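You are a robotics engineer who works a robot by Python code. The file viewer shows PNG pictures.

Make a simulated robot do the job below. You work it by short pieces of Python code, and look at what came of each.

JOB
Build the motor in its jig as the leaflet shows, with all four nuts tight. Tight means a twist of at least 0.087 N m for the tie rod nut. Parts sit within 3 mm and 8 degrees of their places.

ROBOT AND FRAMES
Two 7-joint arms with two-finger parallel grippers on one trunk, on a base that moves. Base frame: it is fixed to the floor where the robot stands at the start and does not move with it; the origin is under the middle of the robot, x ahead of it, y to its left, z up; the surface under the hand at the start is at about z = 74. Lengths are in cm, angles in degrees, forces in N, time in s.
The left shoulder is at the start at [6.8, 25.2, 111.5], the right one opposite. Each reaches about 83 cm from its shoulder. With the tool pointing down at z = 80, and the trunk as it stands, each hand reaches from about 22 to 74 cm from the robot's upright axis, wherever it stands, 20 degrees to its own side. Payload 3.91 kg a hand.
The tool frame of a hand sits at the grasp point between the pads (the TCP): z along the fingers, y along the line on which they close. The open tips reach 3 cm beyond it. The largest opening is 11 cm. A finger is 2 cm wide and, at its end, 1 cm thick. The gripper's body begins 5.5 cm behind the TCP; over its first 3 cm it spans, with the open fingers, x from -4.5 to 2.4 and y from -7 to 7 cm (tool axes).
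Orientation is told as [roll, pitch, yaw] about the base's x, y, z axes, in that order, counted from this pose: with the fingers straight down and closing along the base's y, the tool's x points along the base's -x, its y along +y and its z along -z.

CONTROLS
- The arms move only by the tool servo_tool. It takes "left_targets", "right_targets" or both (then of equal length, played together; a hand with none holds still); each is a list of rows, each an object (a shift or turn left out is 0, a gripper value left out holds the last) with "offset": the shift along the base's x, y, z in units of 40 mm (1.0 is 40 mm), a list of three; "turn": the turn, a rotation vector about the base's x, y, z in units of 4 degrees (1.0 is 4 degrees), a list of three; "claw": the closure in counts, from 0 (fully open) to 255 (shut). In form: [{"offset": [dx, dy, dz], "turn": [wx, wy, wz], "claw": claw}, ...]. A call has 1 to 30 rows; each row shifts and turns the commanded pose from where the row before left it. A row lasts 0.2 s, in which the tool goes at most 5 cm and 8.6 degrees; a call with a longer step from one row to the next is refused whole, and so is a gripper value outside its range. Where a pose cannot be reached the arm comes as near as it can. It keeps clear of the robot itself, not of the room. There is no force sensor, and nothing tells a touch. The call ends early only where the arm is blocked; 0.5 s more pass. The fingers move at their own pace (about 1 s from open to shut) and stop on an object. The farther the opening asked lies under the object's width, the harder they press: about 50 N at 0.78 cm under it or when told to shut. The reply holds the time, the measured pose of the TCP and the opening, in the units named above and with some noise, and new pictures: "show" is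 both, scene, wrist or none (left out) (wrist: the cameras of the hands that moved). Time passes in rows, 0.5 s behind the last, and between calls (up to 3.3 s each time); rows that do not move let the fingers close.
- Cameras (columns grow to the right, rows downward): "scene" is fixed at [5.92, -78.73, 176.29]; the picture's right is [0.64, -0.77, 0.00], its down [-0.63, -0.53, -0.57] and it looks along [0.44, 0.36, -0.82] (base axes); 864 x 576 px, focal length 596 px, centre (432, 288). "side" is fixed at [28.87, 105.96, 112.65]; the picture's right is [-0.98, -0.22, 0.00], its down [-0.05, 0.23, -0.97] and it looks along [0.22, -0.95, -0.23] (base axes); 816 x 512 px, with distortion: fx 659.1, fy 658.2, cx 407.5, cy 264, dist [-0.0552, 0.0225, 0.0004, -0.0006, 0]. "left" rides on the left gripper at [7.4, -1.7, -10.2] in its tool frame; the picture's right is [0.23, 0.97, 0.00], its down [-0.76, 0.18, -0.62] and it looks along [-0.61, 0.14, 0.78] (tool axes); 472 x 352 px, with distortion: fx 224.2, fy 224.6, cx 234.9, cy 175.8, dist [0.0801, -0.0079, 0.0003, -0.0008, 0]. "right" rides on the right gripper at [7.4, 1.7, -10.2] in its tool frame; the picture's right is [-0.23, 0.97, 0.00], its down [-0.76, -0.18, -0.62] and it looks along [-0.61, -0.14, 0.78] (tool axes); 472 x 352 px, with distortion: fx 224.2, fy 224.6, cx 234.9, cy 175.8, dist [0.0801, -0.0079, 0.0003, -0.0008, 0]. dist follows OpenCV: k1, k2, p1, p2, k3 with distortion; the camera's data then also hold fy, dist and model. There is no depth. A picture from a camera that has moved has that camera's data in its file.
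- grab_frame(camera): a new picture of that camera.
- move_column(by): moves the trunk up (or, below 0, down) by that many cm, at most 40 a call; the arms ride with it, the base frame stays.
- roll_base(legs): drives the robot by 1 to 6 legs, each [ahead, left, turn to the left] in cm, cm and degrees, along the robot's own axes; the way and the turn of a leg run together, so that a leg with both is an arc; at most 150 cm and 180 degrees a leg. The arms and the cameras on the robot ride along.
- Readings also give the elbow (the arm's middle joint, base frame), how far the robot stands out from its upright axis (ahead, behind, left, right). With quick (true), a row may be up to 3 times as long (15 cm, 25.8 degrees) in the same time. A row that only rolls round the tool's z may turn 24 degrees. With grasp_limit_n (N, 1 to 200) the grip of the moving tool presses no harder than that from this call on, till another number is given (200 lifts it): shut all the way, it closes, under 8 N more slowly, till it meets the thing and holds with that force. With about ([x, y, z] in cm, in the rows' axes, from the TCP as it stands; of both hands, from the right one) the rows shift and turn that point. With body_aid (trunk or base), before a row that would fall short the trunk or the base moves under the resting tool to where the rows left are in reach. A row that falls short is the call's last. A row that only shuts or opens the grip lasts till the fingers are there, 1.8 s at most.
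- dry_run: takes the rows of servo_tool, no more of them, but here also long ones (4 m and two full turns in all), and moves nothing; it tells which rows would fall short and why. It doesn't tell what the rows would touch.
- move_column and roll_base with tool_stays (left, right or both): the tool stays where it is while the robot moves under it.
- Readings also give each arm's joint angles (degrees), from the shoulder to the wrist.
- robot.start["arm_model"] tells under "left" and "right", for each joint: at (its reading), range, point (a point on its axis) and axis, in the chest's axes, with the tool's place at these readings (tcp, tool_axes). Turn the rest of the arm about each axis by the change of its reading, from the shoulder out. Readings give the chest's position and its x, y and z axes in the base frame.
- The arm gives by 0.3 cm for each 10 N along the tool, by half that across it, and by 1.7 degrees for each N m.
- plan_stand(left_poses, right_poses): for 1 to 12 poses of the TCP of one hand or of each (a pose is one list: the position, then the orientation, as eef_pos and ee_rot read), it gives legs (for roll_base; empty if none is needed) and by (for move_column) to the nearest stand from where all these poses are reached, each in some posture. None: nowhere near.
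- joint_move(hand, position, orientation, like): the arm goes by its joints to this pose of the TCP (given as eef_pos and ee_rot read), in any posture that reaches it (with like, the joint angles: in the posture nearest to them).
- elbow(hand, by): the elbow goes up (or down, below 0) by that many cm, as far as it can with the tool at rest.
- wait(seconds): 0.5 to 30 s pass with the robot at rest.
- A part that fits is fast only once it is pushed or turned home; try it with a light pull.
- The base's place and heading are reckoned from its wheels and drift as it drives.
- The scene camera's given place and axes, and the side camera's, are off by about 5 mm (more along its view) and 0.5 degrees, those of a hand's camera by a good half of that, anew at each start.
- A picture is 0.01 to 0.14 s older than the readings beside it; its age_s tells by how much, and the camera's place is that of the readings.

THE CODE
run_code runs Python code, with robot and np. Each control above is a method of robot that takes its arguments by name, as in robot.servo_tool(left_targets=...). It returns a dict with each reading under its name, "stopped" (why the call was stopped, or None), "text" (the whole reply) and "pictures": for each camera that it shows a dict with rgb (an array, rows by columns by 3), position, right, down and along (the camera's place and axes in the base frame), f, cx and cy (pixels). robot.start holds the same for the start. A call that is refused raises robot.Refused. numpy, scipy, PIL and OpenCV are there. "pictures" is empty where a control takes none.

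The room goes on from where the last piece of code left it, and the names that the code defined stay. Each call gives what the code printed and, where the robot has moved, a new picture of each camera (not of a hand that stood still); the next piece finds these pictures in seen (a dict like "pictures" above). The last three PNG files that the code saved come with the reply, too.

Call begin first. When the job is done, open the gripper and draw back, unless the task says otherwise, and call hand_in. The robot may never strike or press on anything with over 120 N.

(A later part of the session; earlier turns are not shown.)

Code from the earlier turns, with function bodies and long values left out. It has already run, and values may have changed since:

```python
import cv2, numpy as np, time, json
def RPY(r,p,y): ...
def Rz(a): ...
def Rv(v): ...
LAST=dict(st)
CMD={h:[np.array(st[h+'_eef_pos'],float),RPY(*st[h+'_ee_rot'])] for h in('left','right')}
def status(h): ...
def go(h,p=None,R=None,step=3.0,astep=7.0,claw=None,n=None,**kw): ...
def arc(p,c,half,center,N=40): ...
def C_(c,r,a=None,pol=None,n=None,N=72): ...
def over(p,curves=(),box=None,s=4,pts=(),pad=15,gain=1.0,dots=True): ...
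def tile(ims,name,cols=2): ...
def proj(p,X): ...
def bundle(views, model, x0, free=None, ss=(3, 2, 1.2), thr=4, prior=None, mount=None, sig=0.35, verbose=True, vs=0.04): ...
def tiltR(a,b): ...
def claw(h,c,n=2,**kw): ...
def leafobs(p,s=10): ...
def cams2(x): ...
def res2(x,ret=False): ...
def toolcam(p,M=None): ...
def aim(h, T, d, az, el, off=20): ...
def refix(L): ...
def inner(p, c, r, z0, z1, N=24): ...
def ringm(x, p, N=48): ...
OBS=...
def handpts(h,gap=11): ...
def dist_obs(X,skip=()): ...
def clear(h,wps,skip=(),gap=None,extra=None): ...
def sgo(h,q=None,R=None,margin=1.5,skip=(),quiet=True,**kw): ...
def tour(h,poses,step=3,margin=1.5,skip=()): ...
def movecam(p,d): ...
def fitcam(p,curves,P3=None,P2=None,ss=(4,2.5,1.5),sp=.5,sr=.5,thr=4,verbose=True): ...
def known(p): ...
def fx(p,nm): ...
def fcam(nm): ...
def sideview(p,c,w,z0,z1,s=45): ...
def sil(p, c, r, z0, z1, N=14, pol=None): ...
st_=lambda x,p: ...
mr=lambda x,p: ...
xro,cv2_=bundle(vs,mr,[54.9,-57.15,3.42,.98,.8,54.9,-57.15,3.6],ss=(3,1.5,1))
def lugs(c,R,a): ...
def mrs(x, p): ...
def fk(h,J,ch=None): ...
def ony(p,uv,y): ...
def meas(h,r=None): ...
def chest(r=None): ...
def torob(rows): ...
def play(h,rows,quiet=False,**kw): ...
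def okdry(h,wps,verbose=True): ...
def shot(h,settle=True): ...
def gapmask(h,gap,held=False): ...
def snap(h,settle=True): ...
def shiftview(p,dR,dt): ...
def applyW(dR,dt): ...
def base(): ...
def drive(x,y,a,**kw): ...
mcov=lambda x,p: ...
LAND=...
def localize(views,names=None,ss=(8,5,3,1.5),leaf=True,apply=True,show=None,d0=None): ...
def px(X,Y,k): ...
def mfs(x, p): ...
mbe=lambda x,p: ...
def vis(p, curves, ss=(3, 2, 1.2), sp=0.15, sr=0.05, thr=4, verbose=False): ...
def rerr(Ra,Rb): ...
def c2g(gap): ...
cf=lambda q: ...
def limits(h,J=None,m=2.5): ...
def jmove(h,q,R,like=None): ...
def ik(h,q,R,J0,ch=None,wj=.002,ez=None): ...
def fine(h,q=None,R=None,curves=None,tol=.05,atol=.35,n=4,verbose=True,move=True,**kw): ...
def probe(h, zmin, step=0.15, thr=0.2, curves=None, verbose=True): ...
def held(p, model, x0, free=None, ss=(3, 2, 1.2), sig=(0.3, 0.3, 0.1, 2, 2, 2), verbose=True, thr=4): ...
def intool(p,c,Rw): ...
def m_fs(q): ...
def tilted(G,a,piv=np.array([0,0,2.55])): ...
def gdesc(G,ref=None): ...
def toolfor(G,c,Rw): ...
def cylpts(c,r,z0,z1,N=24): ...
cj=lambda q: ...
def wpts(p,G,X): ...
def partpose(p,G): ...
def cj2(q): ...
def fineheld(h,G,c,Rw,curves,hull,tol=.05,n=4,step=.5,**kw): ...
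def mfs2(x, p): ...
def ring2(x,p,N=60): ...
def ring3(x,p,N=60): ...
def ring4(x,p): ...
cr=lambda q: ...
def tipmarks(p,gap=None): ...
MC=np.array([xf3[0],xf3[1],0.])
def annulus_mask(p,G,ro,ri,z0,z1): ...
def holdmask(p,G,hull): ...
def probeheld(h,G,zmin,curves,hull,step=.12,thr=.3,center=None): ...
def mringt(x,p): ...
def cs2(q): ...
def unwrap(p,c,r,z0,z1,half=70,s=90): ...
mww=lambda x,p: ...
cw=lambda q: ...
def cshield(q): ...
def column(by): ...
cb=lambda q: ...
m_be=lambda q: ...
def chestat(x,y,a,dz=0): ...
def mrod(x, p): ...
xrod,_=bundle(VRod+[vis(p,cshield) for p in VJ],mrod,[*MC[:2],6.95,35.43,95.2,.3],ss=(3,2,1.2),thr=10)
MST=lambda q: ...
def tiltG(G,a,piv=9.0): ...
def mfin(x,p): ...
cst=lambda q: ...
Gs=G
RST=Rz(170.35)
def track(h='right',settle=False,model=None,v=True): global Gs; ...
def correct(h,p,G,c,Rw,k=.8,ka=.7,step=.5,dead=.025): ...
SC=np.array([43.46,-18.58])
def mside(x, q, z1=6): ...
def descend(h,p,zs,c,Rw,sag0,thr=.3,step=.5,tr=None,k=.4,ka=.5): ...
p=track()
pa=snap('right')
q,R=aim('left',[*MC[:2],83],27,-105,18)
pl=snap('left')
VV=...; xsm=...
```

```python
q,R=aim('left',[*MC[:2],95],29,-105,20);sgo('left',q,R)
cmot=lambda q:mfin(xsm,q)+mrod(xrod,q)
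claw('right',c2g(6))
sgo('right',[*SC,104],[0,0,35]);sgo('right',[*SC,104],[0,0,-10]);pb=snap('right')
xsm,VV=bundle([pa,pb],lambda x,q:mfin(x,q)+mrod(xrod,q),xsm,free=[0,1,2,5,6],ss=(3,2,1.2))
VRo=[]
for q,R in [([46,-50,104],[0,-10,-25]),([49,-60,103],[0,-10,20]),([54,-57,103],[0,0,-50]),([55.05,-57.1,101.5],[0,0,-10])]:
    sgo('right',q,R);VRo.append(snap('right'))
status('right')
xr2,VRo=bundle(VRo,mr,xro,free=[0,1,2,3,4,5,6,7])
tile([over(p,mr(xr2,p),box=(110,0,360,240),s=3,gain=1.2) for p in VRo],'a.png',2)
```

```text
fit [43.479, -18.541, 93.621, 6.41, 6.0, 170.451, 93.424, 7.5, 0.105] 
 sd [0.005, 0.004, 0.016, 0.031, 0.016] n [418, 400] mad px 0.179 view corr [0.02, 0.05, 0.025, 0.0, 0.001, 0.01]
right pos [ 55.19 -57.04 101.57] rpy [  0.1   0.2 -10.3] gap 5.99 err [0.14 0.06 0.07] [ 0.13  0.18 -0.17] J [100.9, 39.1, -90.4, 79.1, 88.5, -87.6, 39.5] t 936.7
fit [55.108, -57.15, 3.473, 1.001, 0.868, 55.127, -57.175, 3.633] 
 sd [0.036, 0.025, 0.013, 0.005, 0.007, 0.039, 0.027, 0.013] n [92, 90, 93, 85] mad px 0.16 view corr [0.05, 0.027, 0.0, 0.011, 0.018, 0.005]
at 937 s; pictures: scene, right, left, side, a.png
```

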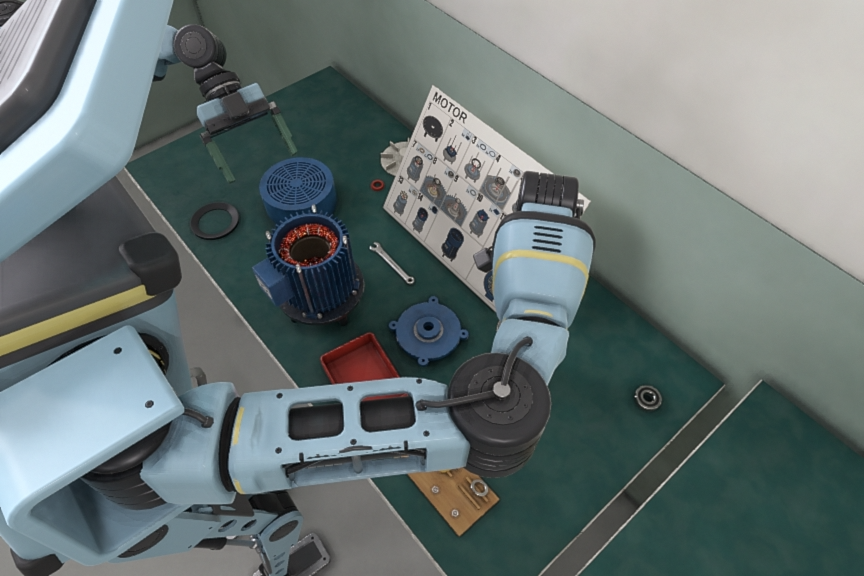

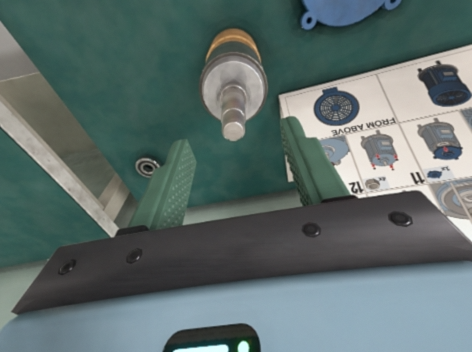

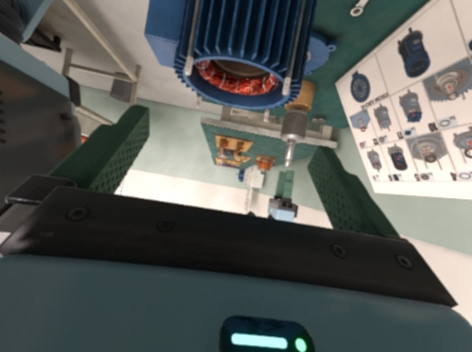

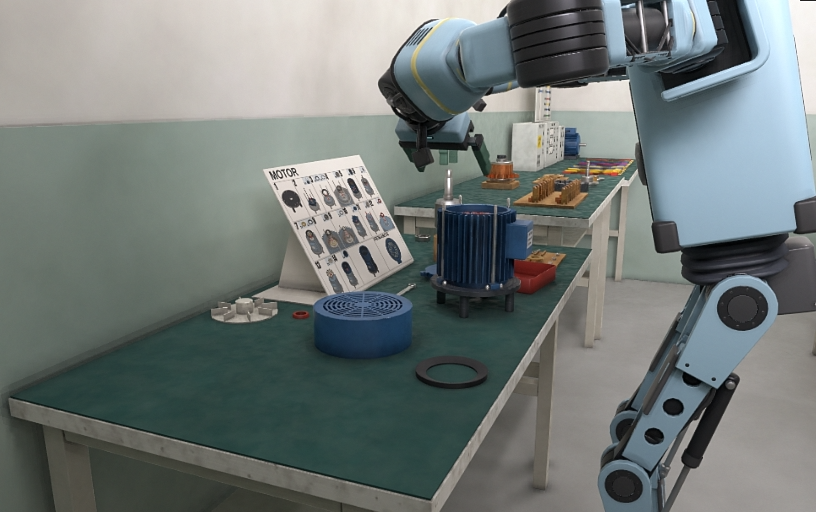

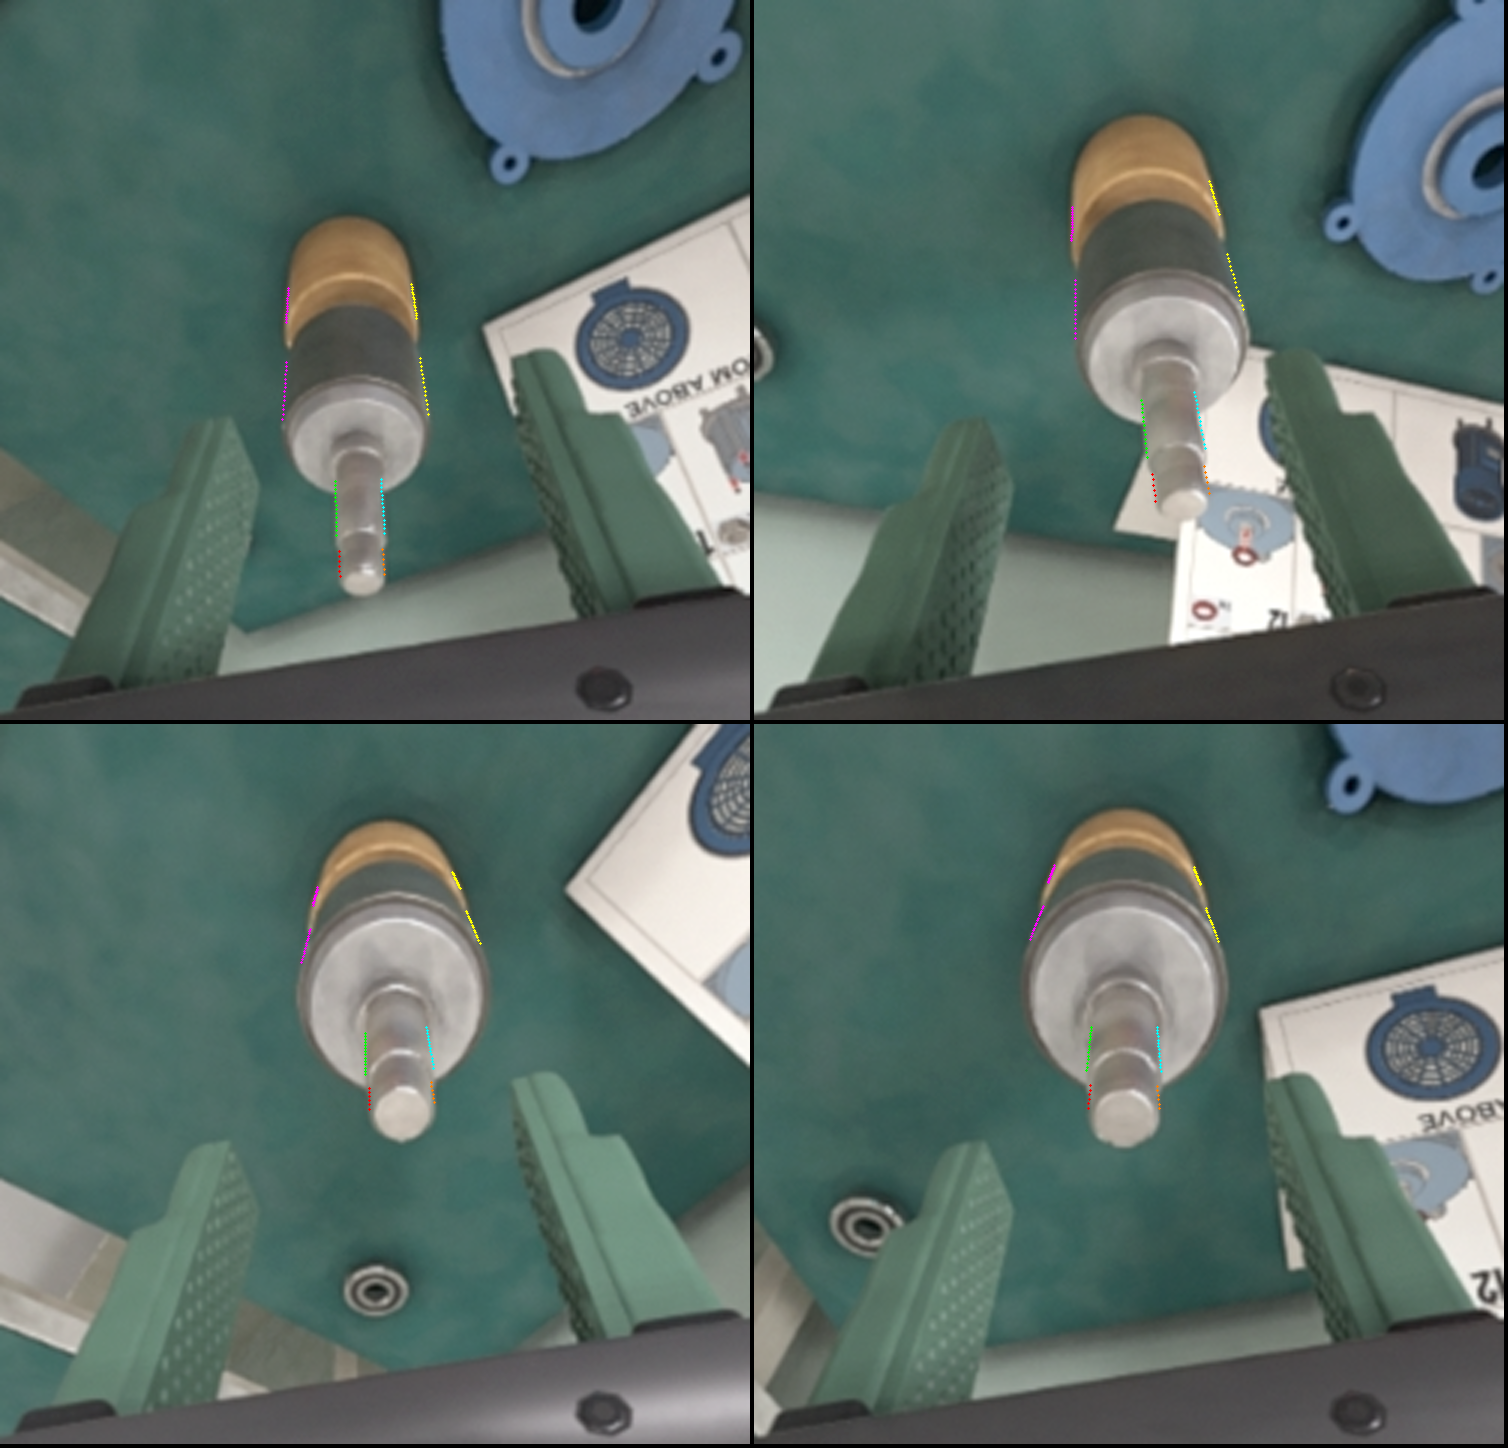

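```python
RR=RPY(0,0,-10)
claw('right',c2g(4.0))
p=fine('right',[*xr2[:2],98],RR,step=1);VRo.append(p)
def mro(x,p):
    # x,y, body r,z, ring r,z, shaft r, tip r,z
    c=lambda z:np.array([x[0],x[1],z]);D=[-.6,-.6,-.6]
    o=[C_(c(x[3]),x[2],arc(p,c(0),30,sg*105,14)) for sg in(-1,1)]
    o+=[C_(c(x[5]),x[4],arc(p,c(0),145,0,60),pol=D)]
    o+=sil(p,x,x[6],x[5]+3.4,x[5]+5.3,10,pol=None)+sil(p,x,x[7],x[8]-1.5,x[8]-.3,8,pol=None)+[C_(c(x[8]-.1),x[7],arc(p,c(0),70,180,16))]
    return o
xq,VV=bundle(VRo,mro,[*xr2[:2],3.46,88.7,3.1,89.7,1.0,.86,97.3],ss=(4,3,2,1.2))
p=fine('right',[*xq[:2],94.25],RR,step=1,curves=lambda q:mro(xq,q)[:3]);pR0=p
tile([over(q,mro(xq,q),box=(150,0,330,200),s=5,gain=1.2) for q in (VV[-1],p)],'a.png',2)
```

```text
fine right [ 55.11 -57.15  98.  ] err [-0.036, -0.024, -0.066] [ 0.17  0.11 -0.17] it 4  [97.3, 39.0, -90.8, 78.6, 86.2, -84.3, 39.3] [27.15, -69.75, 120.34]
fit [55.135, -57.155, 2.957, 89.575, 2.933, 89.624, 1.004, 0.86, 97.18] 
 sd [0.032, 0.021, 0.013, 0.069, 0.009, 0.062, 0.005, 0.005, 0.044] n [137, 127, 136, 132, 122] mad px 0.19 view corr [0.051, 0.024, 0.039, 0.007, 0.01, 0.003]
fine right [ 55.13 -57.16  94.25] err [-0.018, -0.001, 0.027] [ 0.14  0.19 -0.14] it 1 mad 0.11 n 40 [94.9, 37.9, -93.0, 76.5, 85.2, -80.2, 38.7] [27.26, -68.96, 118.91]
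at 946 s; pictures: scene, right, side, a.png
```

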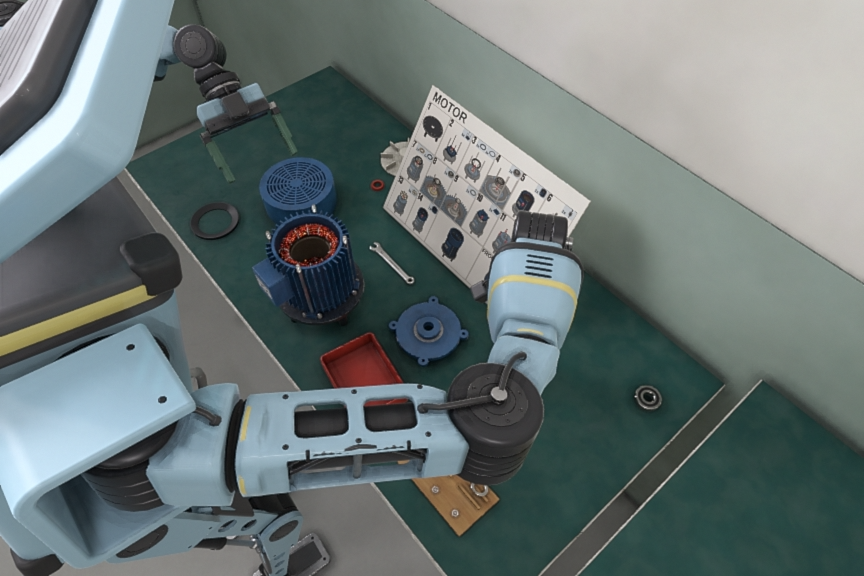

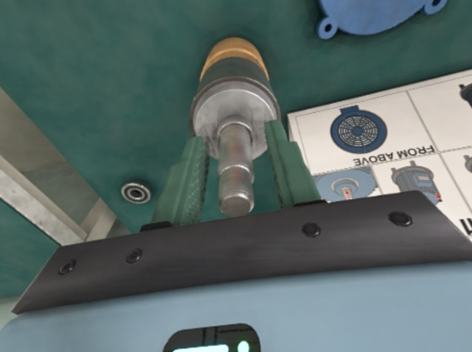

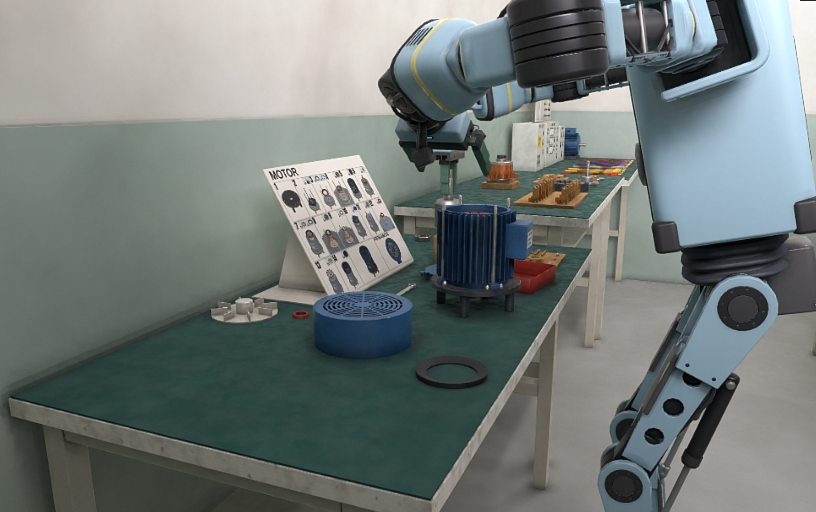

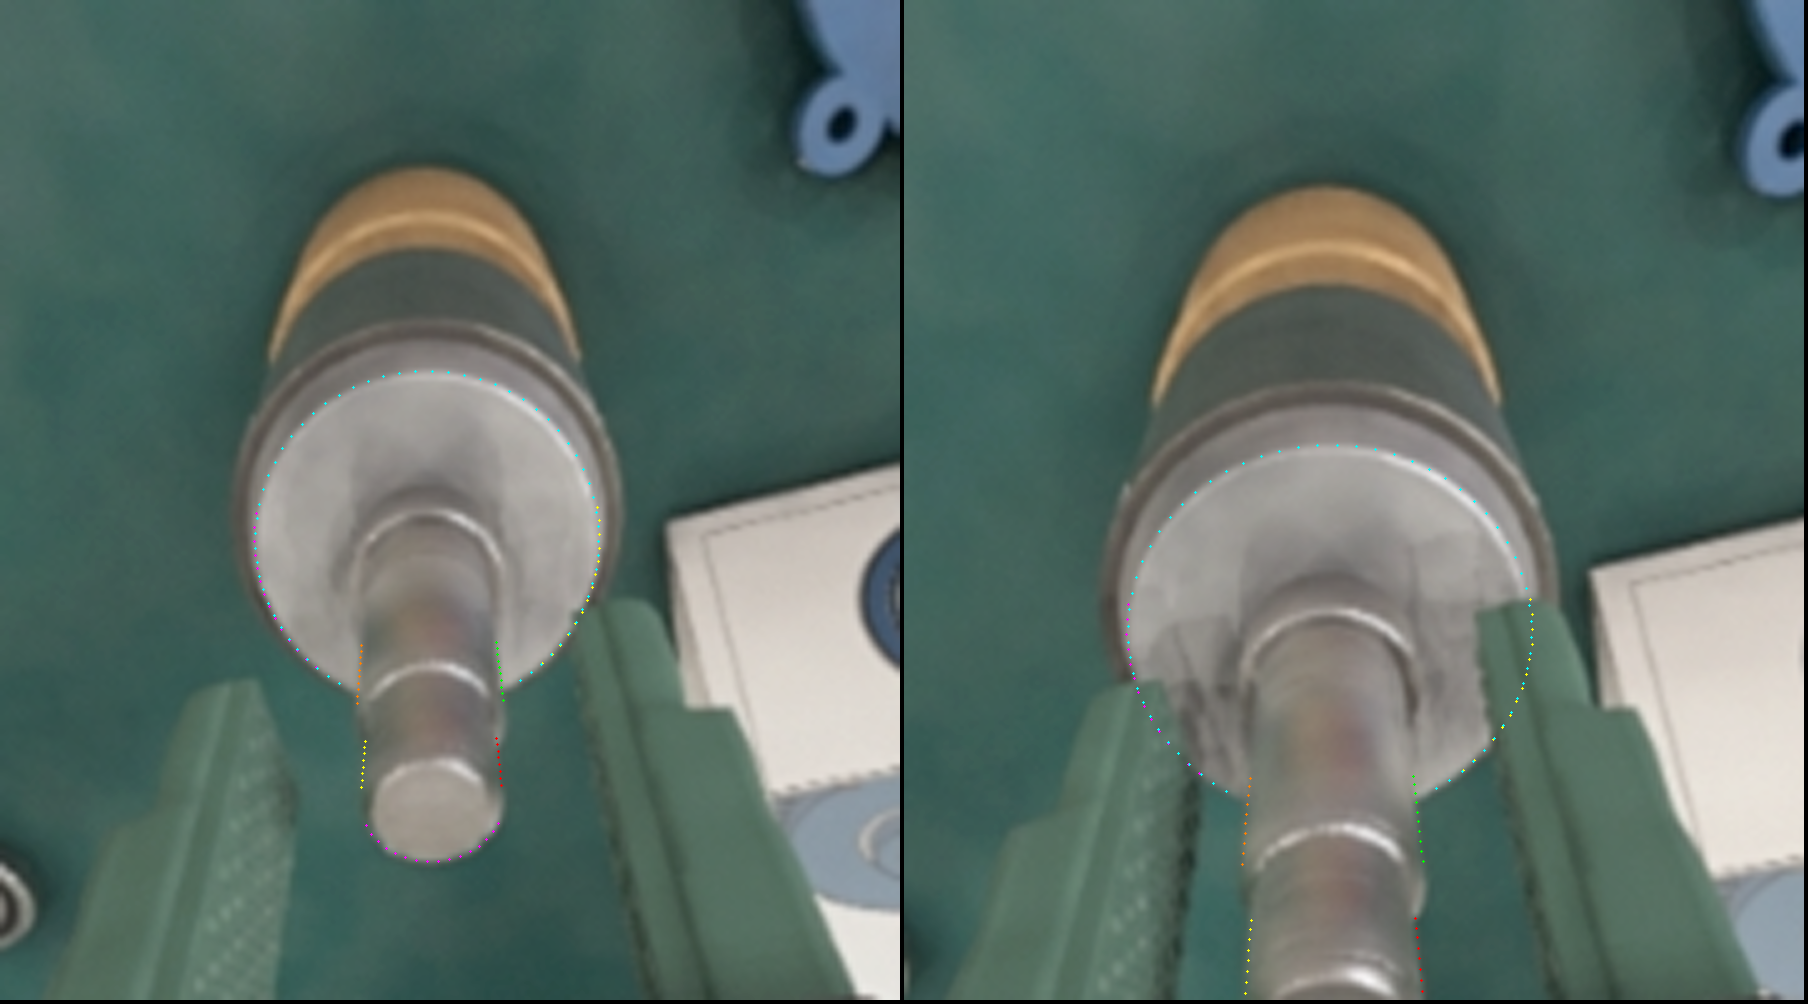

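```python
print(claw('right',c2g(2.5)));print(claw('right',255,n=2,grasp_limit_n=12));print(claw('right',255,n=2,grasp_limit_n=200));status('right')
def MRO(q):
    c=lambda z:np.array([0,0,z-80.4]);D=[-.6,-.6,-.6]
    return [C_(c(xq[5]),xq[4],arc(q,c(0),100,0,60),pol=D),C_(c(xq[8]-.1),xq[7],arc(q,c(0),60,180,16),pol=D),C_(c(xq[8]-.12),xq[7]-.02,arc(q,c(0),45,0,14),pol=D),C_(c(95.2),.98,arc(q,c(0),45,0,14),pol=D),C_(c(90.8),1.22,arc(q,c(0),50,0,14),pol=D)]
G0=intool(pR0,[*xq[:2],80.4],np.eye(3))
p=snap('right');p['mask']=gapmask('right',2.0)
Gs,q=held(p,MRO,G0,ss=(3,2,1.2),sig=(.2,.2,.05,.2,.2,.01));gdesc(Gs)
tile([over(q,MRO(q),box=(150,30,330,230),s=5,gain=1.2)],'a.png',1)
def trackr(h='right',v=True):
    global Gs
    p=snap(h,False);Gs,q=held(p,MRO,Gs,ss=(3,1.5),sig=(.3,.1,.1,2,.3,.01),verbose=False);pc,pR=partpose(p,Gs);p['pc'],p['pR']=pc,pR;p['q']=q
    if v: print('t',LAST['t'],'in hand',np.round(Gs[0],2).tolist(),np.round(np.degrees(Gs[1][:2,2]),2).tolist(),'world',np.round(pc,2).tolist(),'tilt',np.round(np.degrees(pR[:2,2]),2).tolist(),'sag',np.round(p['T']-CMD[h][0],2).tolist(),p['gap'])
    return p
p=trackr()
for dz in (.6,.6,.8,1.0):
    go('right',CMD['right'][0]+[0,0,dz],step=.3,quiet=True);p=trackr()
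```

```text
2.47
2.0
1.99
right pos [ 55.13 -57.16  94.37] rpy [ -0.1   0.3 -10.3] gap 1.99 err [ 0.01 -0.    0.09] [-0.05  0.31 -0.17] J [94.9, 37.8, -93.1, 76.4, 85.2, -80.3, 38.7] t 949.0
held t [-0.007, 0.023, 13.828] rot vs nominal [ 0.12  0.27 -0.  ] n 78 mad 0.17
  t [-0.007, 0.023, 13.828] axis in tool [-0.08, 0.04] lug az 169.86
t 949.5 in hand [0.01, 0.04, 13.85] [-0.23, -0.08] world [55.06, -57.12, 80.47] tilt [0.53, -0.04] sag [0.03, 0.02, 0.05] 1.99
t 950.1 in hand [0.02, 0.04, 13.86] [-0.29, -0.06] world [55.05, -57.12, 80.47] tilt [0.51, -0.1] sag [0.01, -0.0, -0.55] 1.99
t 951.1 in hand [0.03, 0.03, 13.87] [-0.34, -0.04] world [55.18, -57.18, 81.69] tilt [0.71, -0.13] sag [0.19, -0.07, 0.08] 1.99
t 952.6 in hand [0.04, 0.03, 13.88] [-0.39, -0.02] world [55.11, -57.02, 82.38] tilt [0.6, 0.1] sag [0.08, 0.15, -0.02] 1.99
t 953.7 in hand [0.05, 0.04, 13.88] [-0.45, -0.07] world [55.02, -57.12, 83.33] tilt [0.73, -0.22] sag [0.02, -0.03, -0.06] 1.99
at 954 s; pictures: scene, right, side, a.png
```

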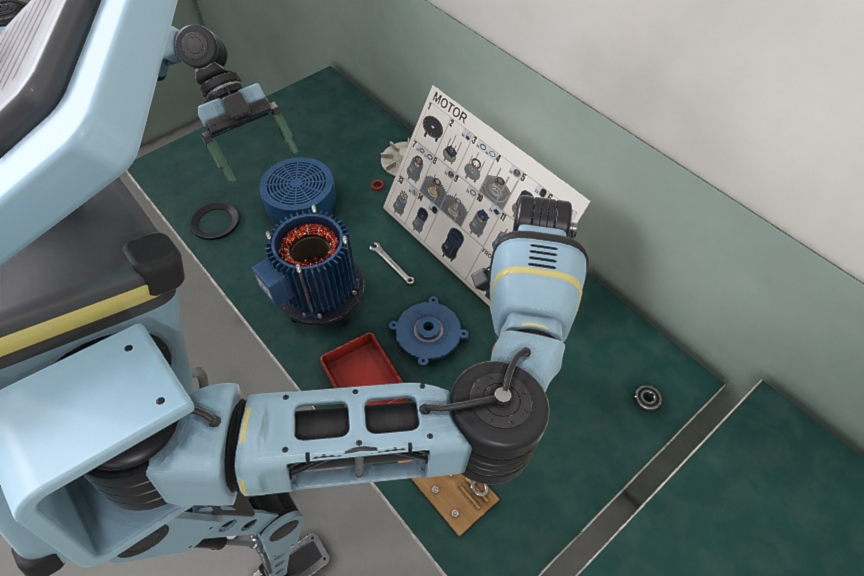

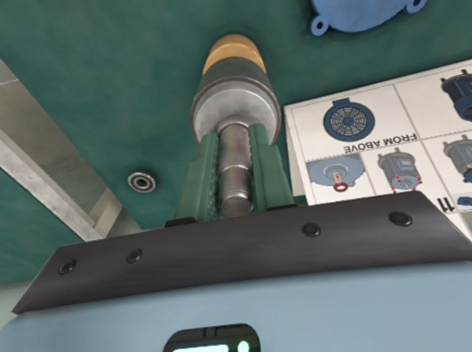

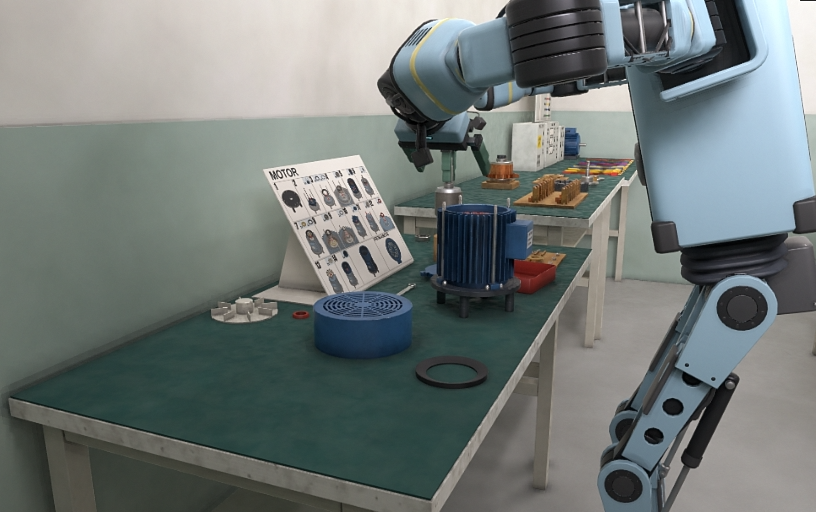

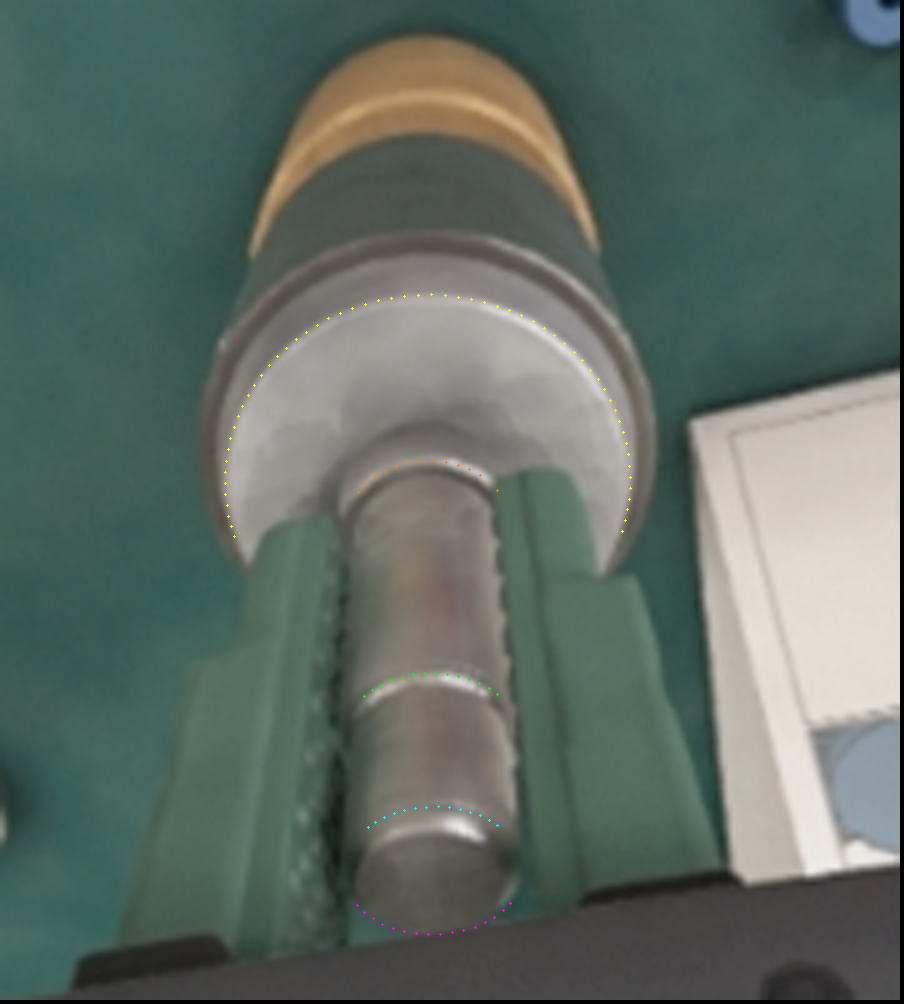

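```python
Gr0=(np.array([0,0.02,13.84]),intool(pR0,[0,0,0],np.eye(3))[1]);Gr0=(Gr0[0],tiltR(Gr0[1]) if False else Gr0[1])
go('right',CMD['right'][0]+[0,0,4.5],step=.5,quiet=True);Gs=Gr0;p=trackr()
f=fcam('scene');ims=[over(f,[],box=(460,260,560,400),s=6)]
go('right',CMD['right'][0]+[0,0,4],step=1,quiet=True);Gs=Gr0;p=trackr()
pl=snap('left');uv=proj(pl,p['pc']).ravel();ims.append(over(pl,[],box=(uv[0]-40,uv[1]-50,uv[0]+40,uv[1]+70),s=7,gain=1.3))
tile(ims,'a.png',2)
```

```text
t 955.9 in hand [0.0, 0.05, 13.83] [-0.11, -0.11] world [55.06, -57.0, 87.94] tilt [0.38, -0.16] sag [0.0, 0.1, -0.01] 1.99
t 957.2 in hand [0.02, 0.03, 13.82] [-0.15, 0.02] world [55.12, -57.18, 91.83] tilt [0.44, -0.12] sag [0.09, -0.09, -0.12] 1.99
at 958 s; pictures: scene, right, side, a.png
```

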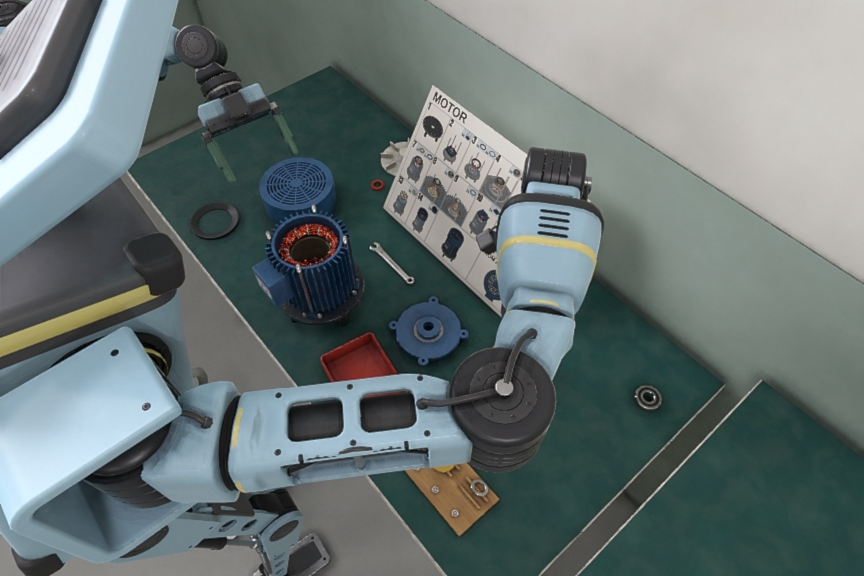

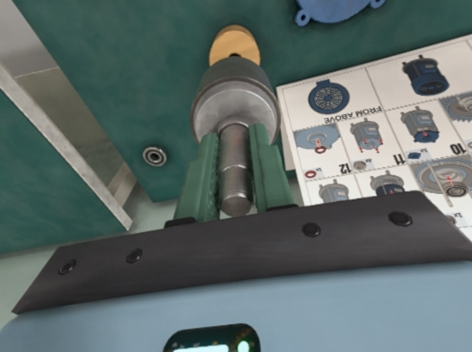

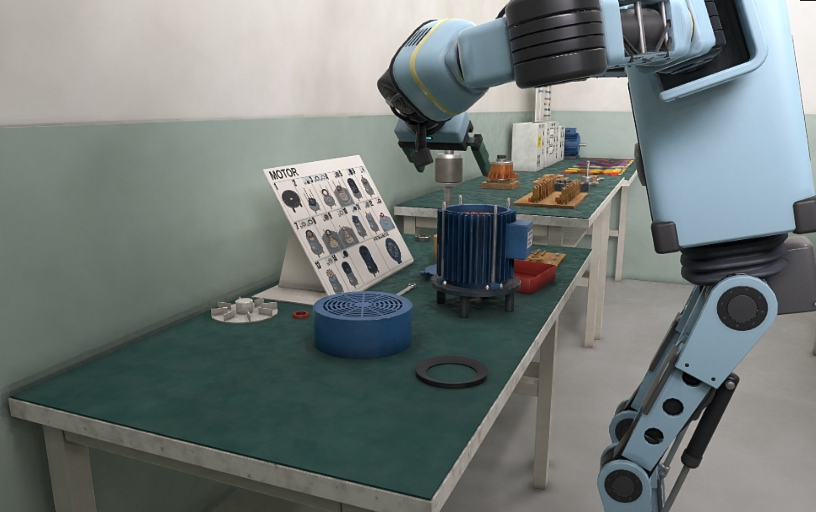

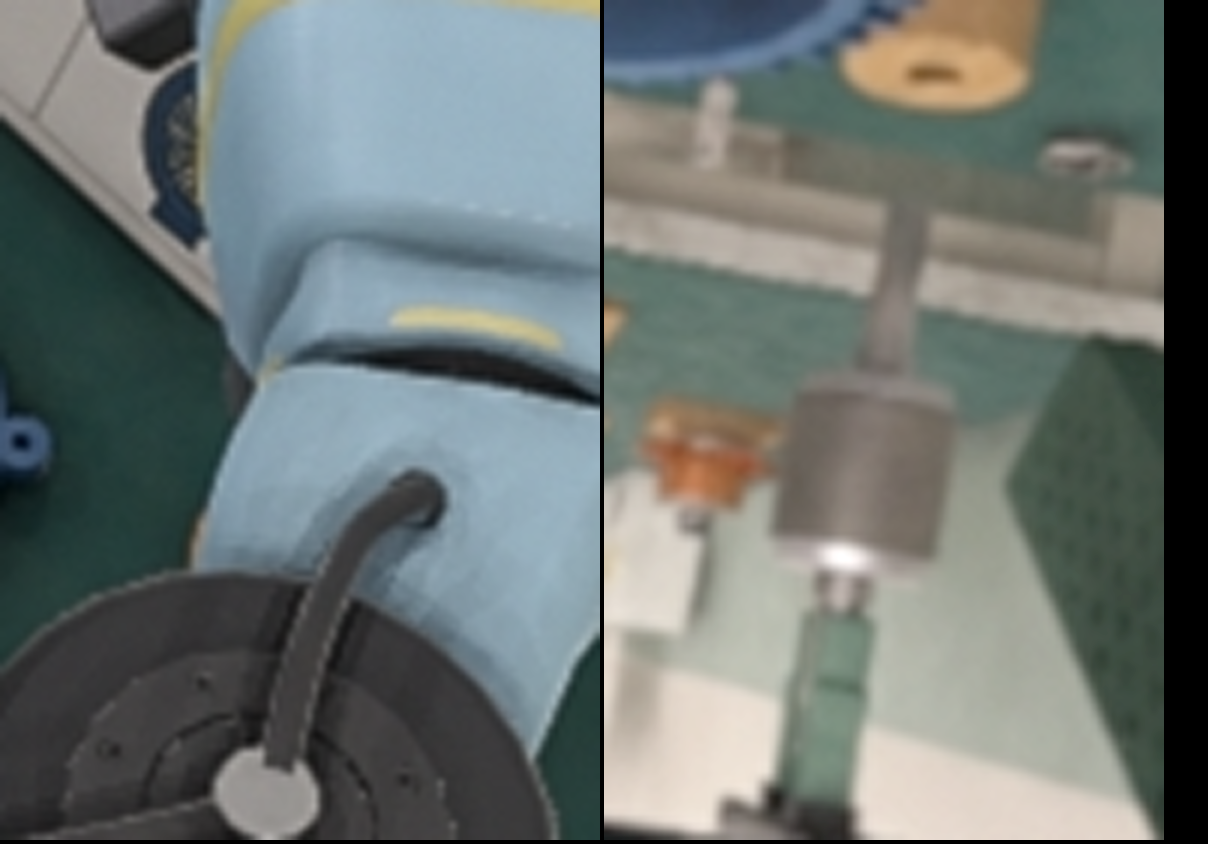

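```python
OBS.pop('shaft');OBS['rotor']=('c',55.1,-57.2,3.7,80.5);LAND.pop('rotor')
SC=np.array([43.475,-18.555])
wps=[([53,-52,116.3],RR),([*SC,116.3],RR)]
assert okdry('right',wps)
for q,R in wps:
    r=go('right',q,R,step=1.5,quiet=True);assert not r['stopped']
    Gs=Gr0;p=trackr()
status('right')
pl=vis(snap('left'),cmot,verbose=True)
def mros(x,q):
    # shoulder x,y,z, tilt x,y, tip length, r low
    Rp=Rv([-x[4],x[3],0]);c=np.array(x[:3]);qq={'position':Rp.T@(q['position']-c)};o=[]
    o+=sil(qq,[0,0],3.46,2.6,8.0,16)+sil(qq,[0,0],x[6],-x[5]+.4,-2,12)+sil(qq,[0,0],.99,-1.4,-.2,5)+[C_([0,0,-x[5]],x[6]-.1,arc(qq,np.zeros(3),50,0,8))]
    return [(c+X@Rp.T,c+Xo@Rp.T,pol) for X,Xo,pol in o]
x0=[*p['pc'],*np.degrees(p['pR'][:2,2]),5.5,.95]
tile([over(pl,mros(x0,pl)+cmot(pl),box=(160,40,330,240),s=5,gain=1.3),over(p,cmot(p),box=(150,0,330,200),s=5)],'a.png',2)
```

```text
t 959.8 in hand [0.01, 0.05, 13.82] [-0.1, -0.08] world [52.97, -51.77, 102.45] tilt [0.46, -0.27] sag [0.07, 0.14, -0.04] 1.99
t 965.7 in hand [0.01, 0.05, 13.83] [-0.13, -0.1] world [43.63, -18.51, 102.41] tilt [0.38, -0.15] sag [0.22, -0.01, -0.06] 1.99
right pos [ 43.63 -18.51 116.24] rpy [  0.    0.3 -10.2] gap 1.99 err [ 0.15  0.04 -0.06] [ 0.05  0.3  -0.07] J [117.2, -1.8, -83.3, 88.1, 103.3, -96.5, 91.0] t 965.7
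vis d [-0.064, -0.272, 0.032, -0.0, -0.026, -0.036] n 448 mad 0.46
at 966 s; pictures: scene, right, side, a.png
```

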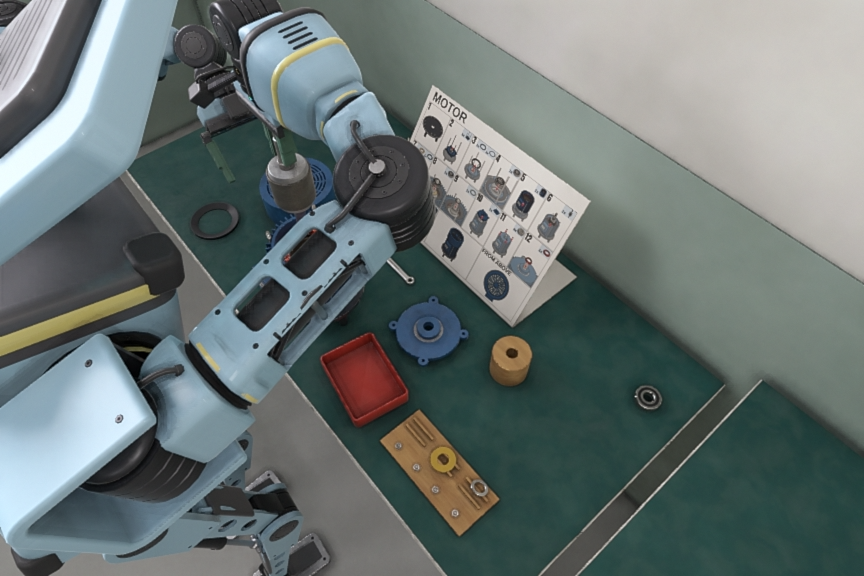

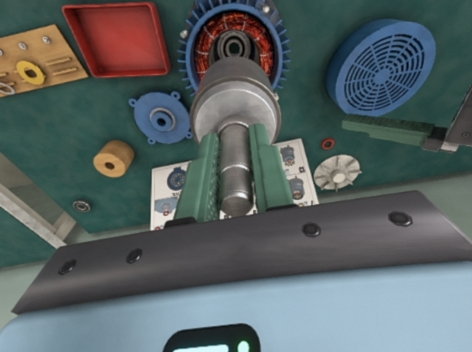

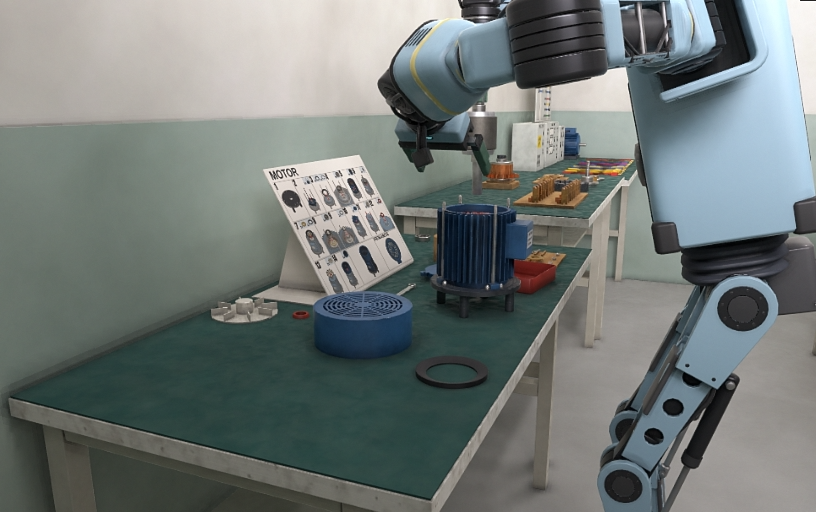

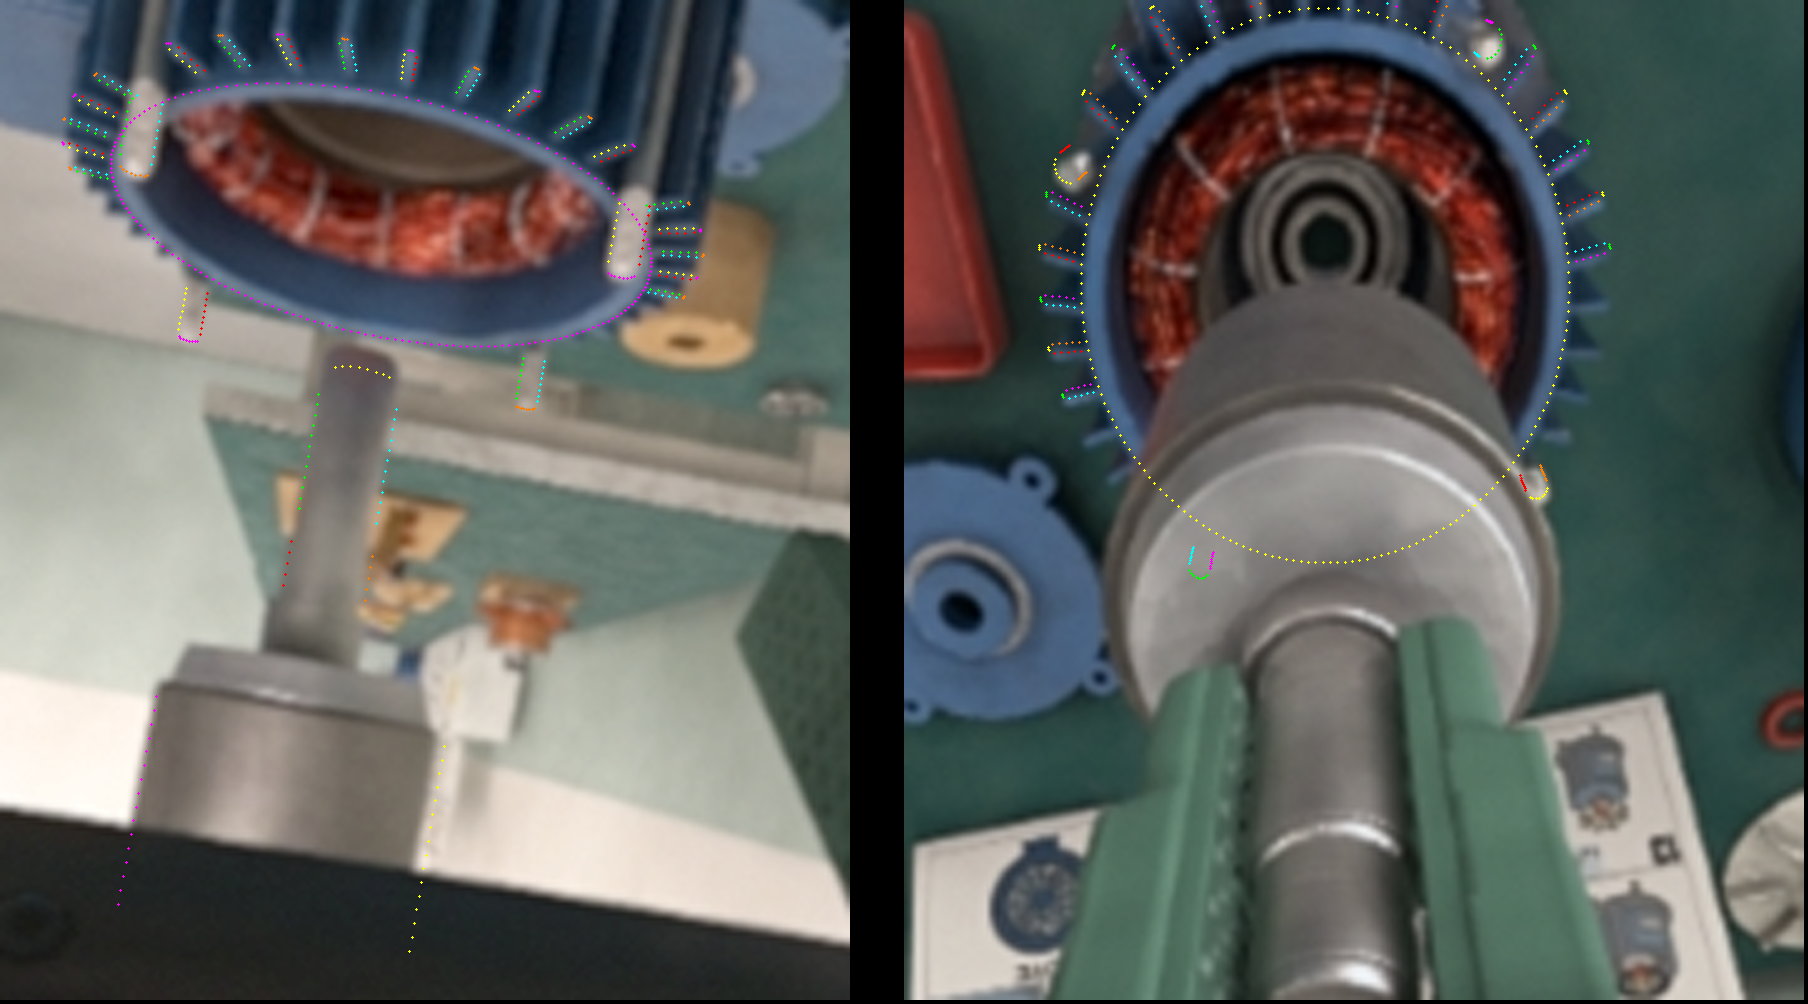

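```python
RHULL=[cylpts([0,0],3.55,2.2,8.4),cylpts([0,0],1.3,-6,17)]
def trackr(h='right',v=True):
    global Gs
    p=snap(h,True);G,q=held(p,MRO,Gr0,ss=(3,1.5),sig=(.3,.1,.1,2,.3,.01),verbose=False);Gs=Gr0
    p=vis(holdmask(p,Gs,RHULL),cmot,sp=.1,sr=.05);pc,pR=partpose(p,Gs);p['pc'],p['pR']=pc,pR
    if v: print('t',LAST['t'],'in hand',np.round(G[0],2).tolist(),np.round(np.degrees(G[1][:2,2]),2).tolist(),'world',np.round(pc,2).tolist(),'tilt',np.round(np.degrees(pR[:2,2]),2).tolist(),'lag',np.round(p['T']-CMD[h][0],2).tolist(),'vis',np.round(p['d'][:3],2).tolist(),p['n'])
    return p
RRO=RR@Gr0[1];RRO=Rz(np.degrees(np.arctan2(RRO[1,0],RRO[0,0])))
p=trackr()
for z in (99,97,97):
    correct('right',p,Gs,[*SC,z],RRO,k=.8,ka=.8,step=1);p=trackr()
pl=vis(snap('left'),cmot,verbose=True)
x0=[*p['pc'],*np.degrees(p['pR'][:2,2]),6,.95]
def mros2(x,q): return mros(x,q)[:6]
x,_=bundle([pl],mros2,x0,free=[0,3,6],ss=(2,1.2),vs=.002)
tile([over(pl,mros(x0,pl)+cmot(pl),box=(160,40,330,240),s=5,gain=1.3),over(p,cmot(p),box=(150,0,330,200),s=5)],'a.png',2)
```

```text
t 966.7 in hand [0.01, 0.05, 13.83] [-0.12, -0.1] world [43.51, -18.48, 102.49] tilt [0.08, 0.1] lag [0.1, 0.05, 0.03] vis [-0.13, 0.02, 0.06] 333
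t 968.5 in hand [0.01, 0.04, 13.83] [-0.11, -0.07] world [43.44, -18.66, 99.07] tilt [0.07, 0.12] lag [0.05, -0.07, 0.1] vis [-0.07, -0.06, 0.04] 356
t 970.0 in hand [0.01, 0.05, 13.83] [-0.14, -0.1] world [43.44, -18.56, 96.96] tilt [0.18, 0.07] lag [0.04, -0.07, 0.06] vis [0.03, 0.0, -0.0] 362
t 971.0 in hand [0.01, 0.05, 13.83] [-0.13, -0.11] world [43.47, -18.5, 97.01] tilt [0.12, -0.01] lag [0.05, -0.02, 0.07] vis [-0.01, -0.03, 0.01] 358
vis d [-0.071, -0.309, 0.016, 0.021, -0.019, -0.037] n 443 mad 0.48
fit [43.486, -18.501, 97.008, 0.303, -0.007, 6.0, 0.982] 
 sd [0.009, 0.103, 0.013] n [55] mad px 0.295 view corr [0.0, 0.0, 0.0, 0.0, 0.0, 0.0]
at 972 s; pictures: scene, right, side, a.png
```

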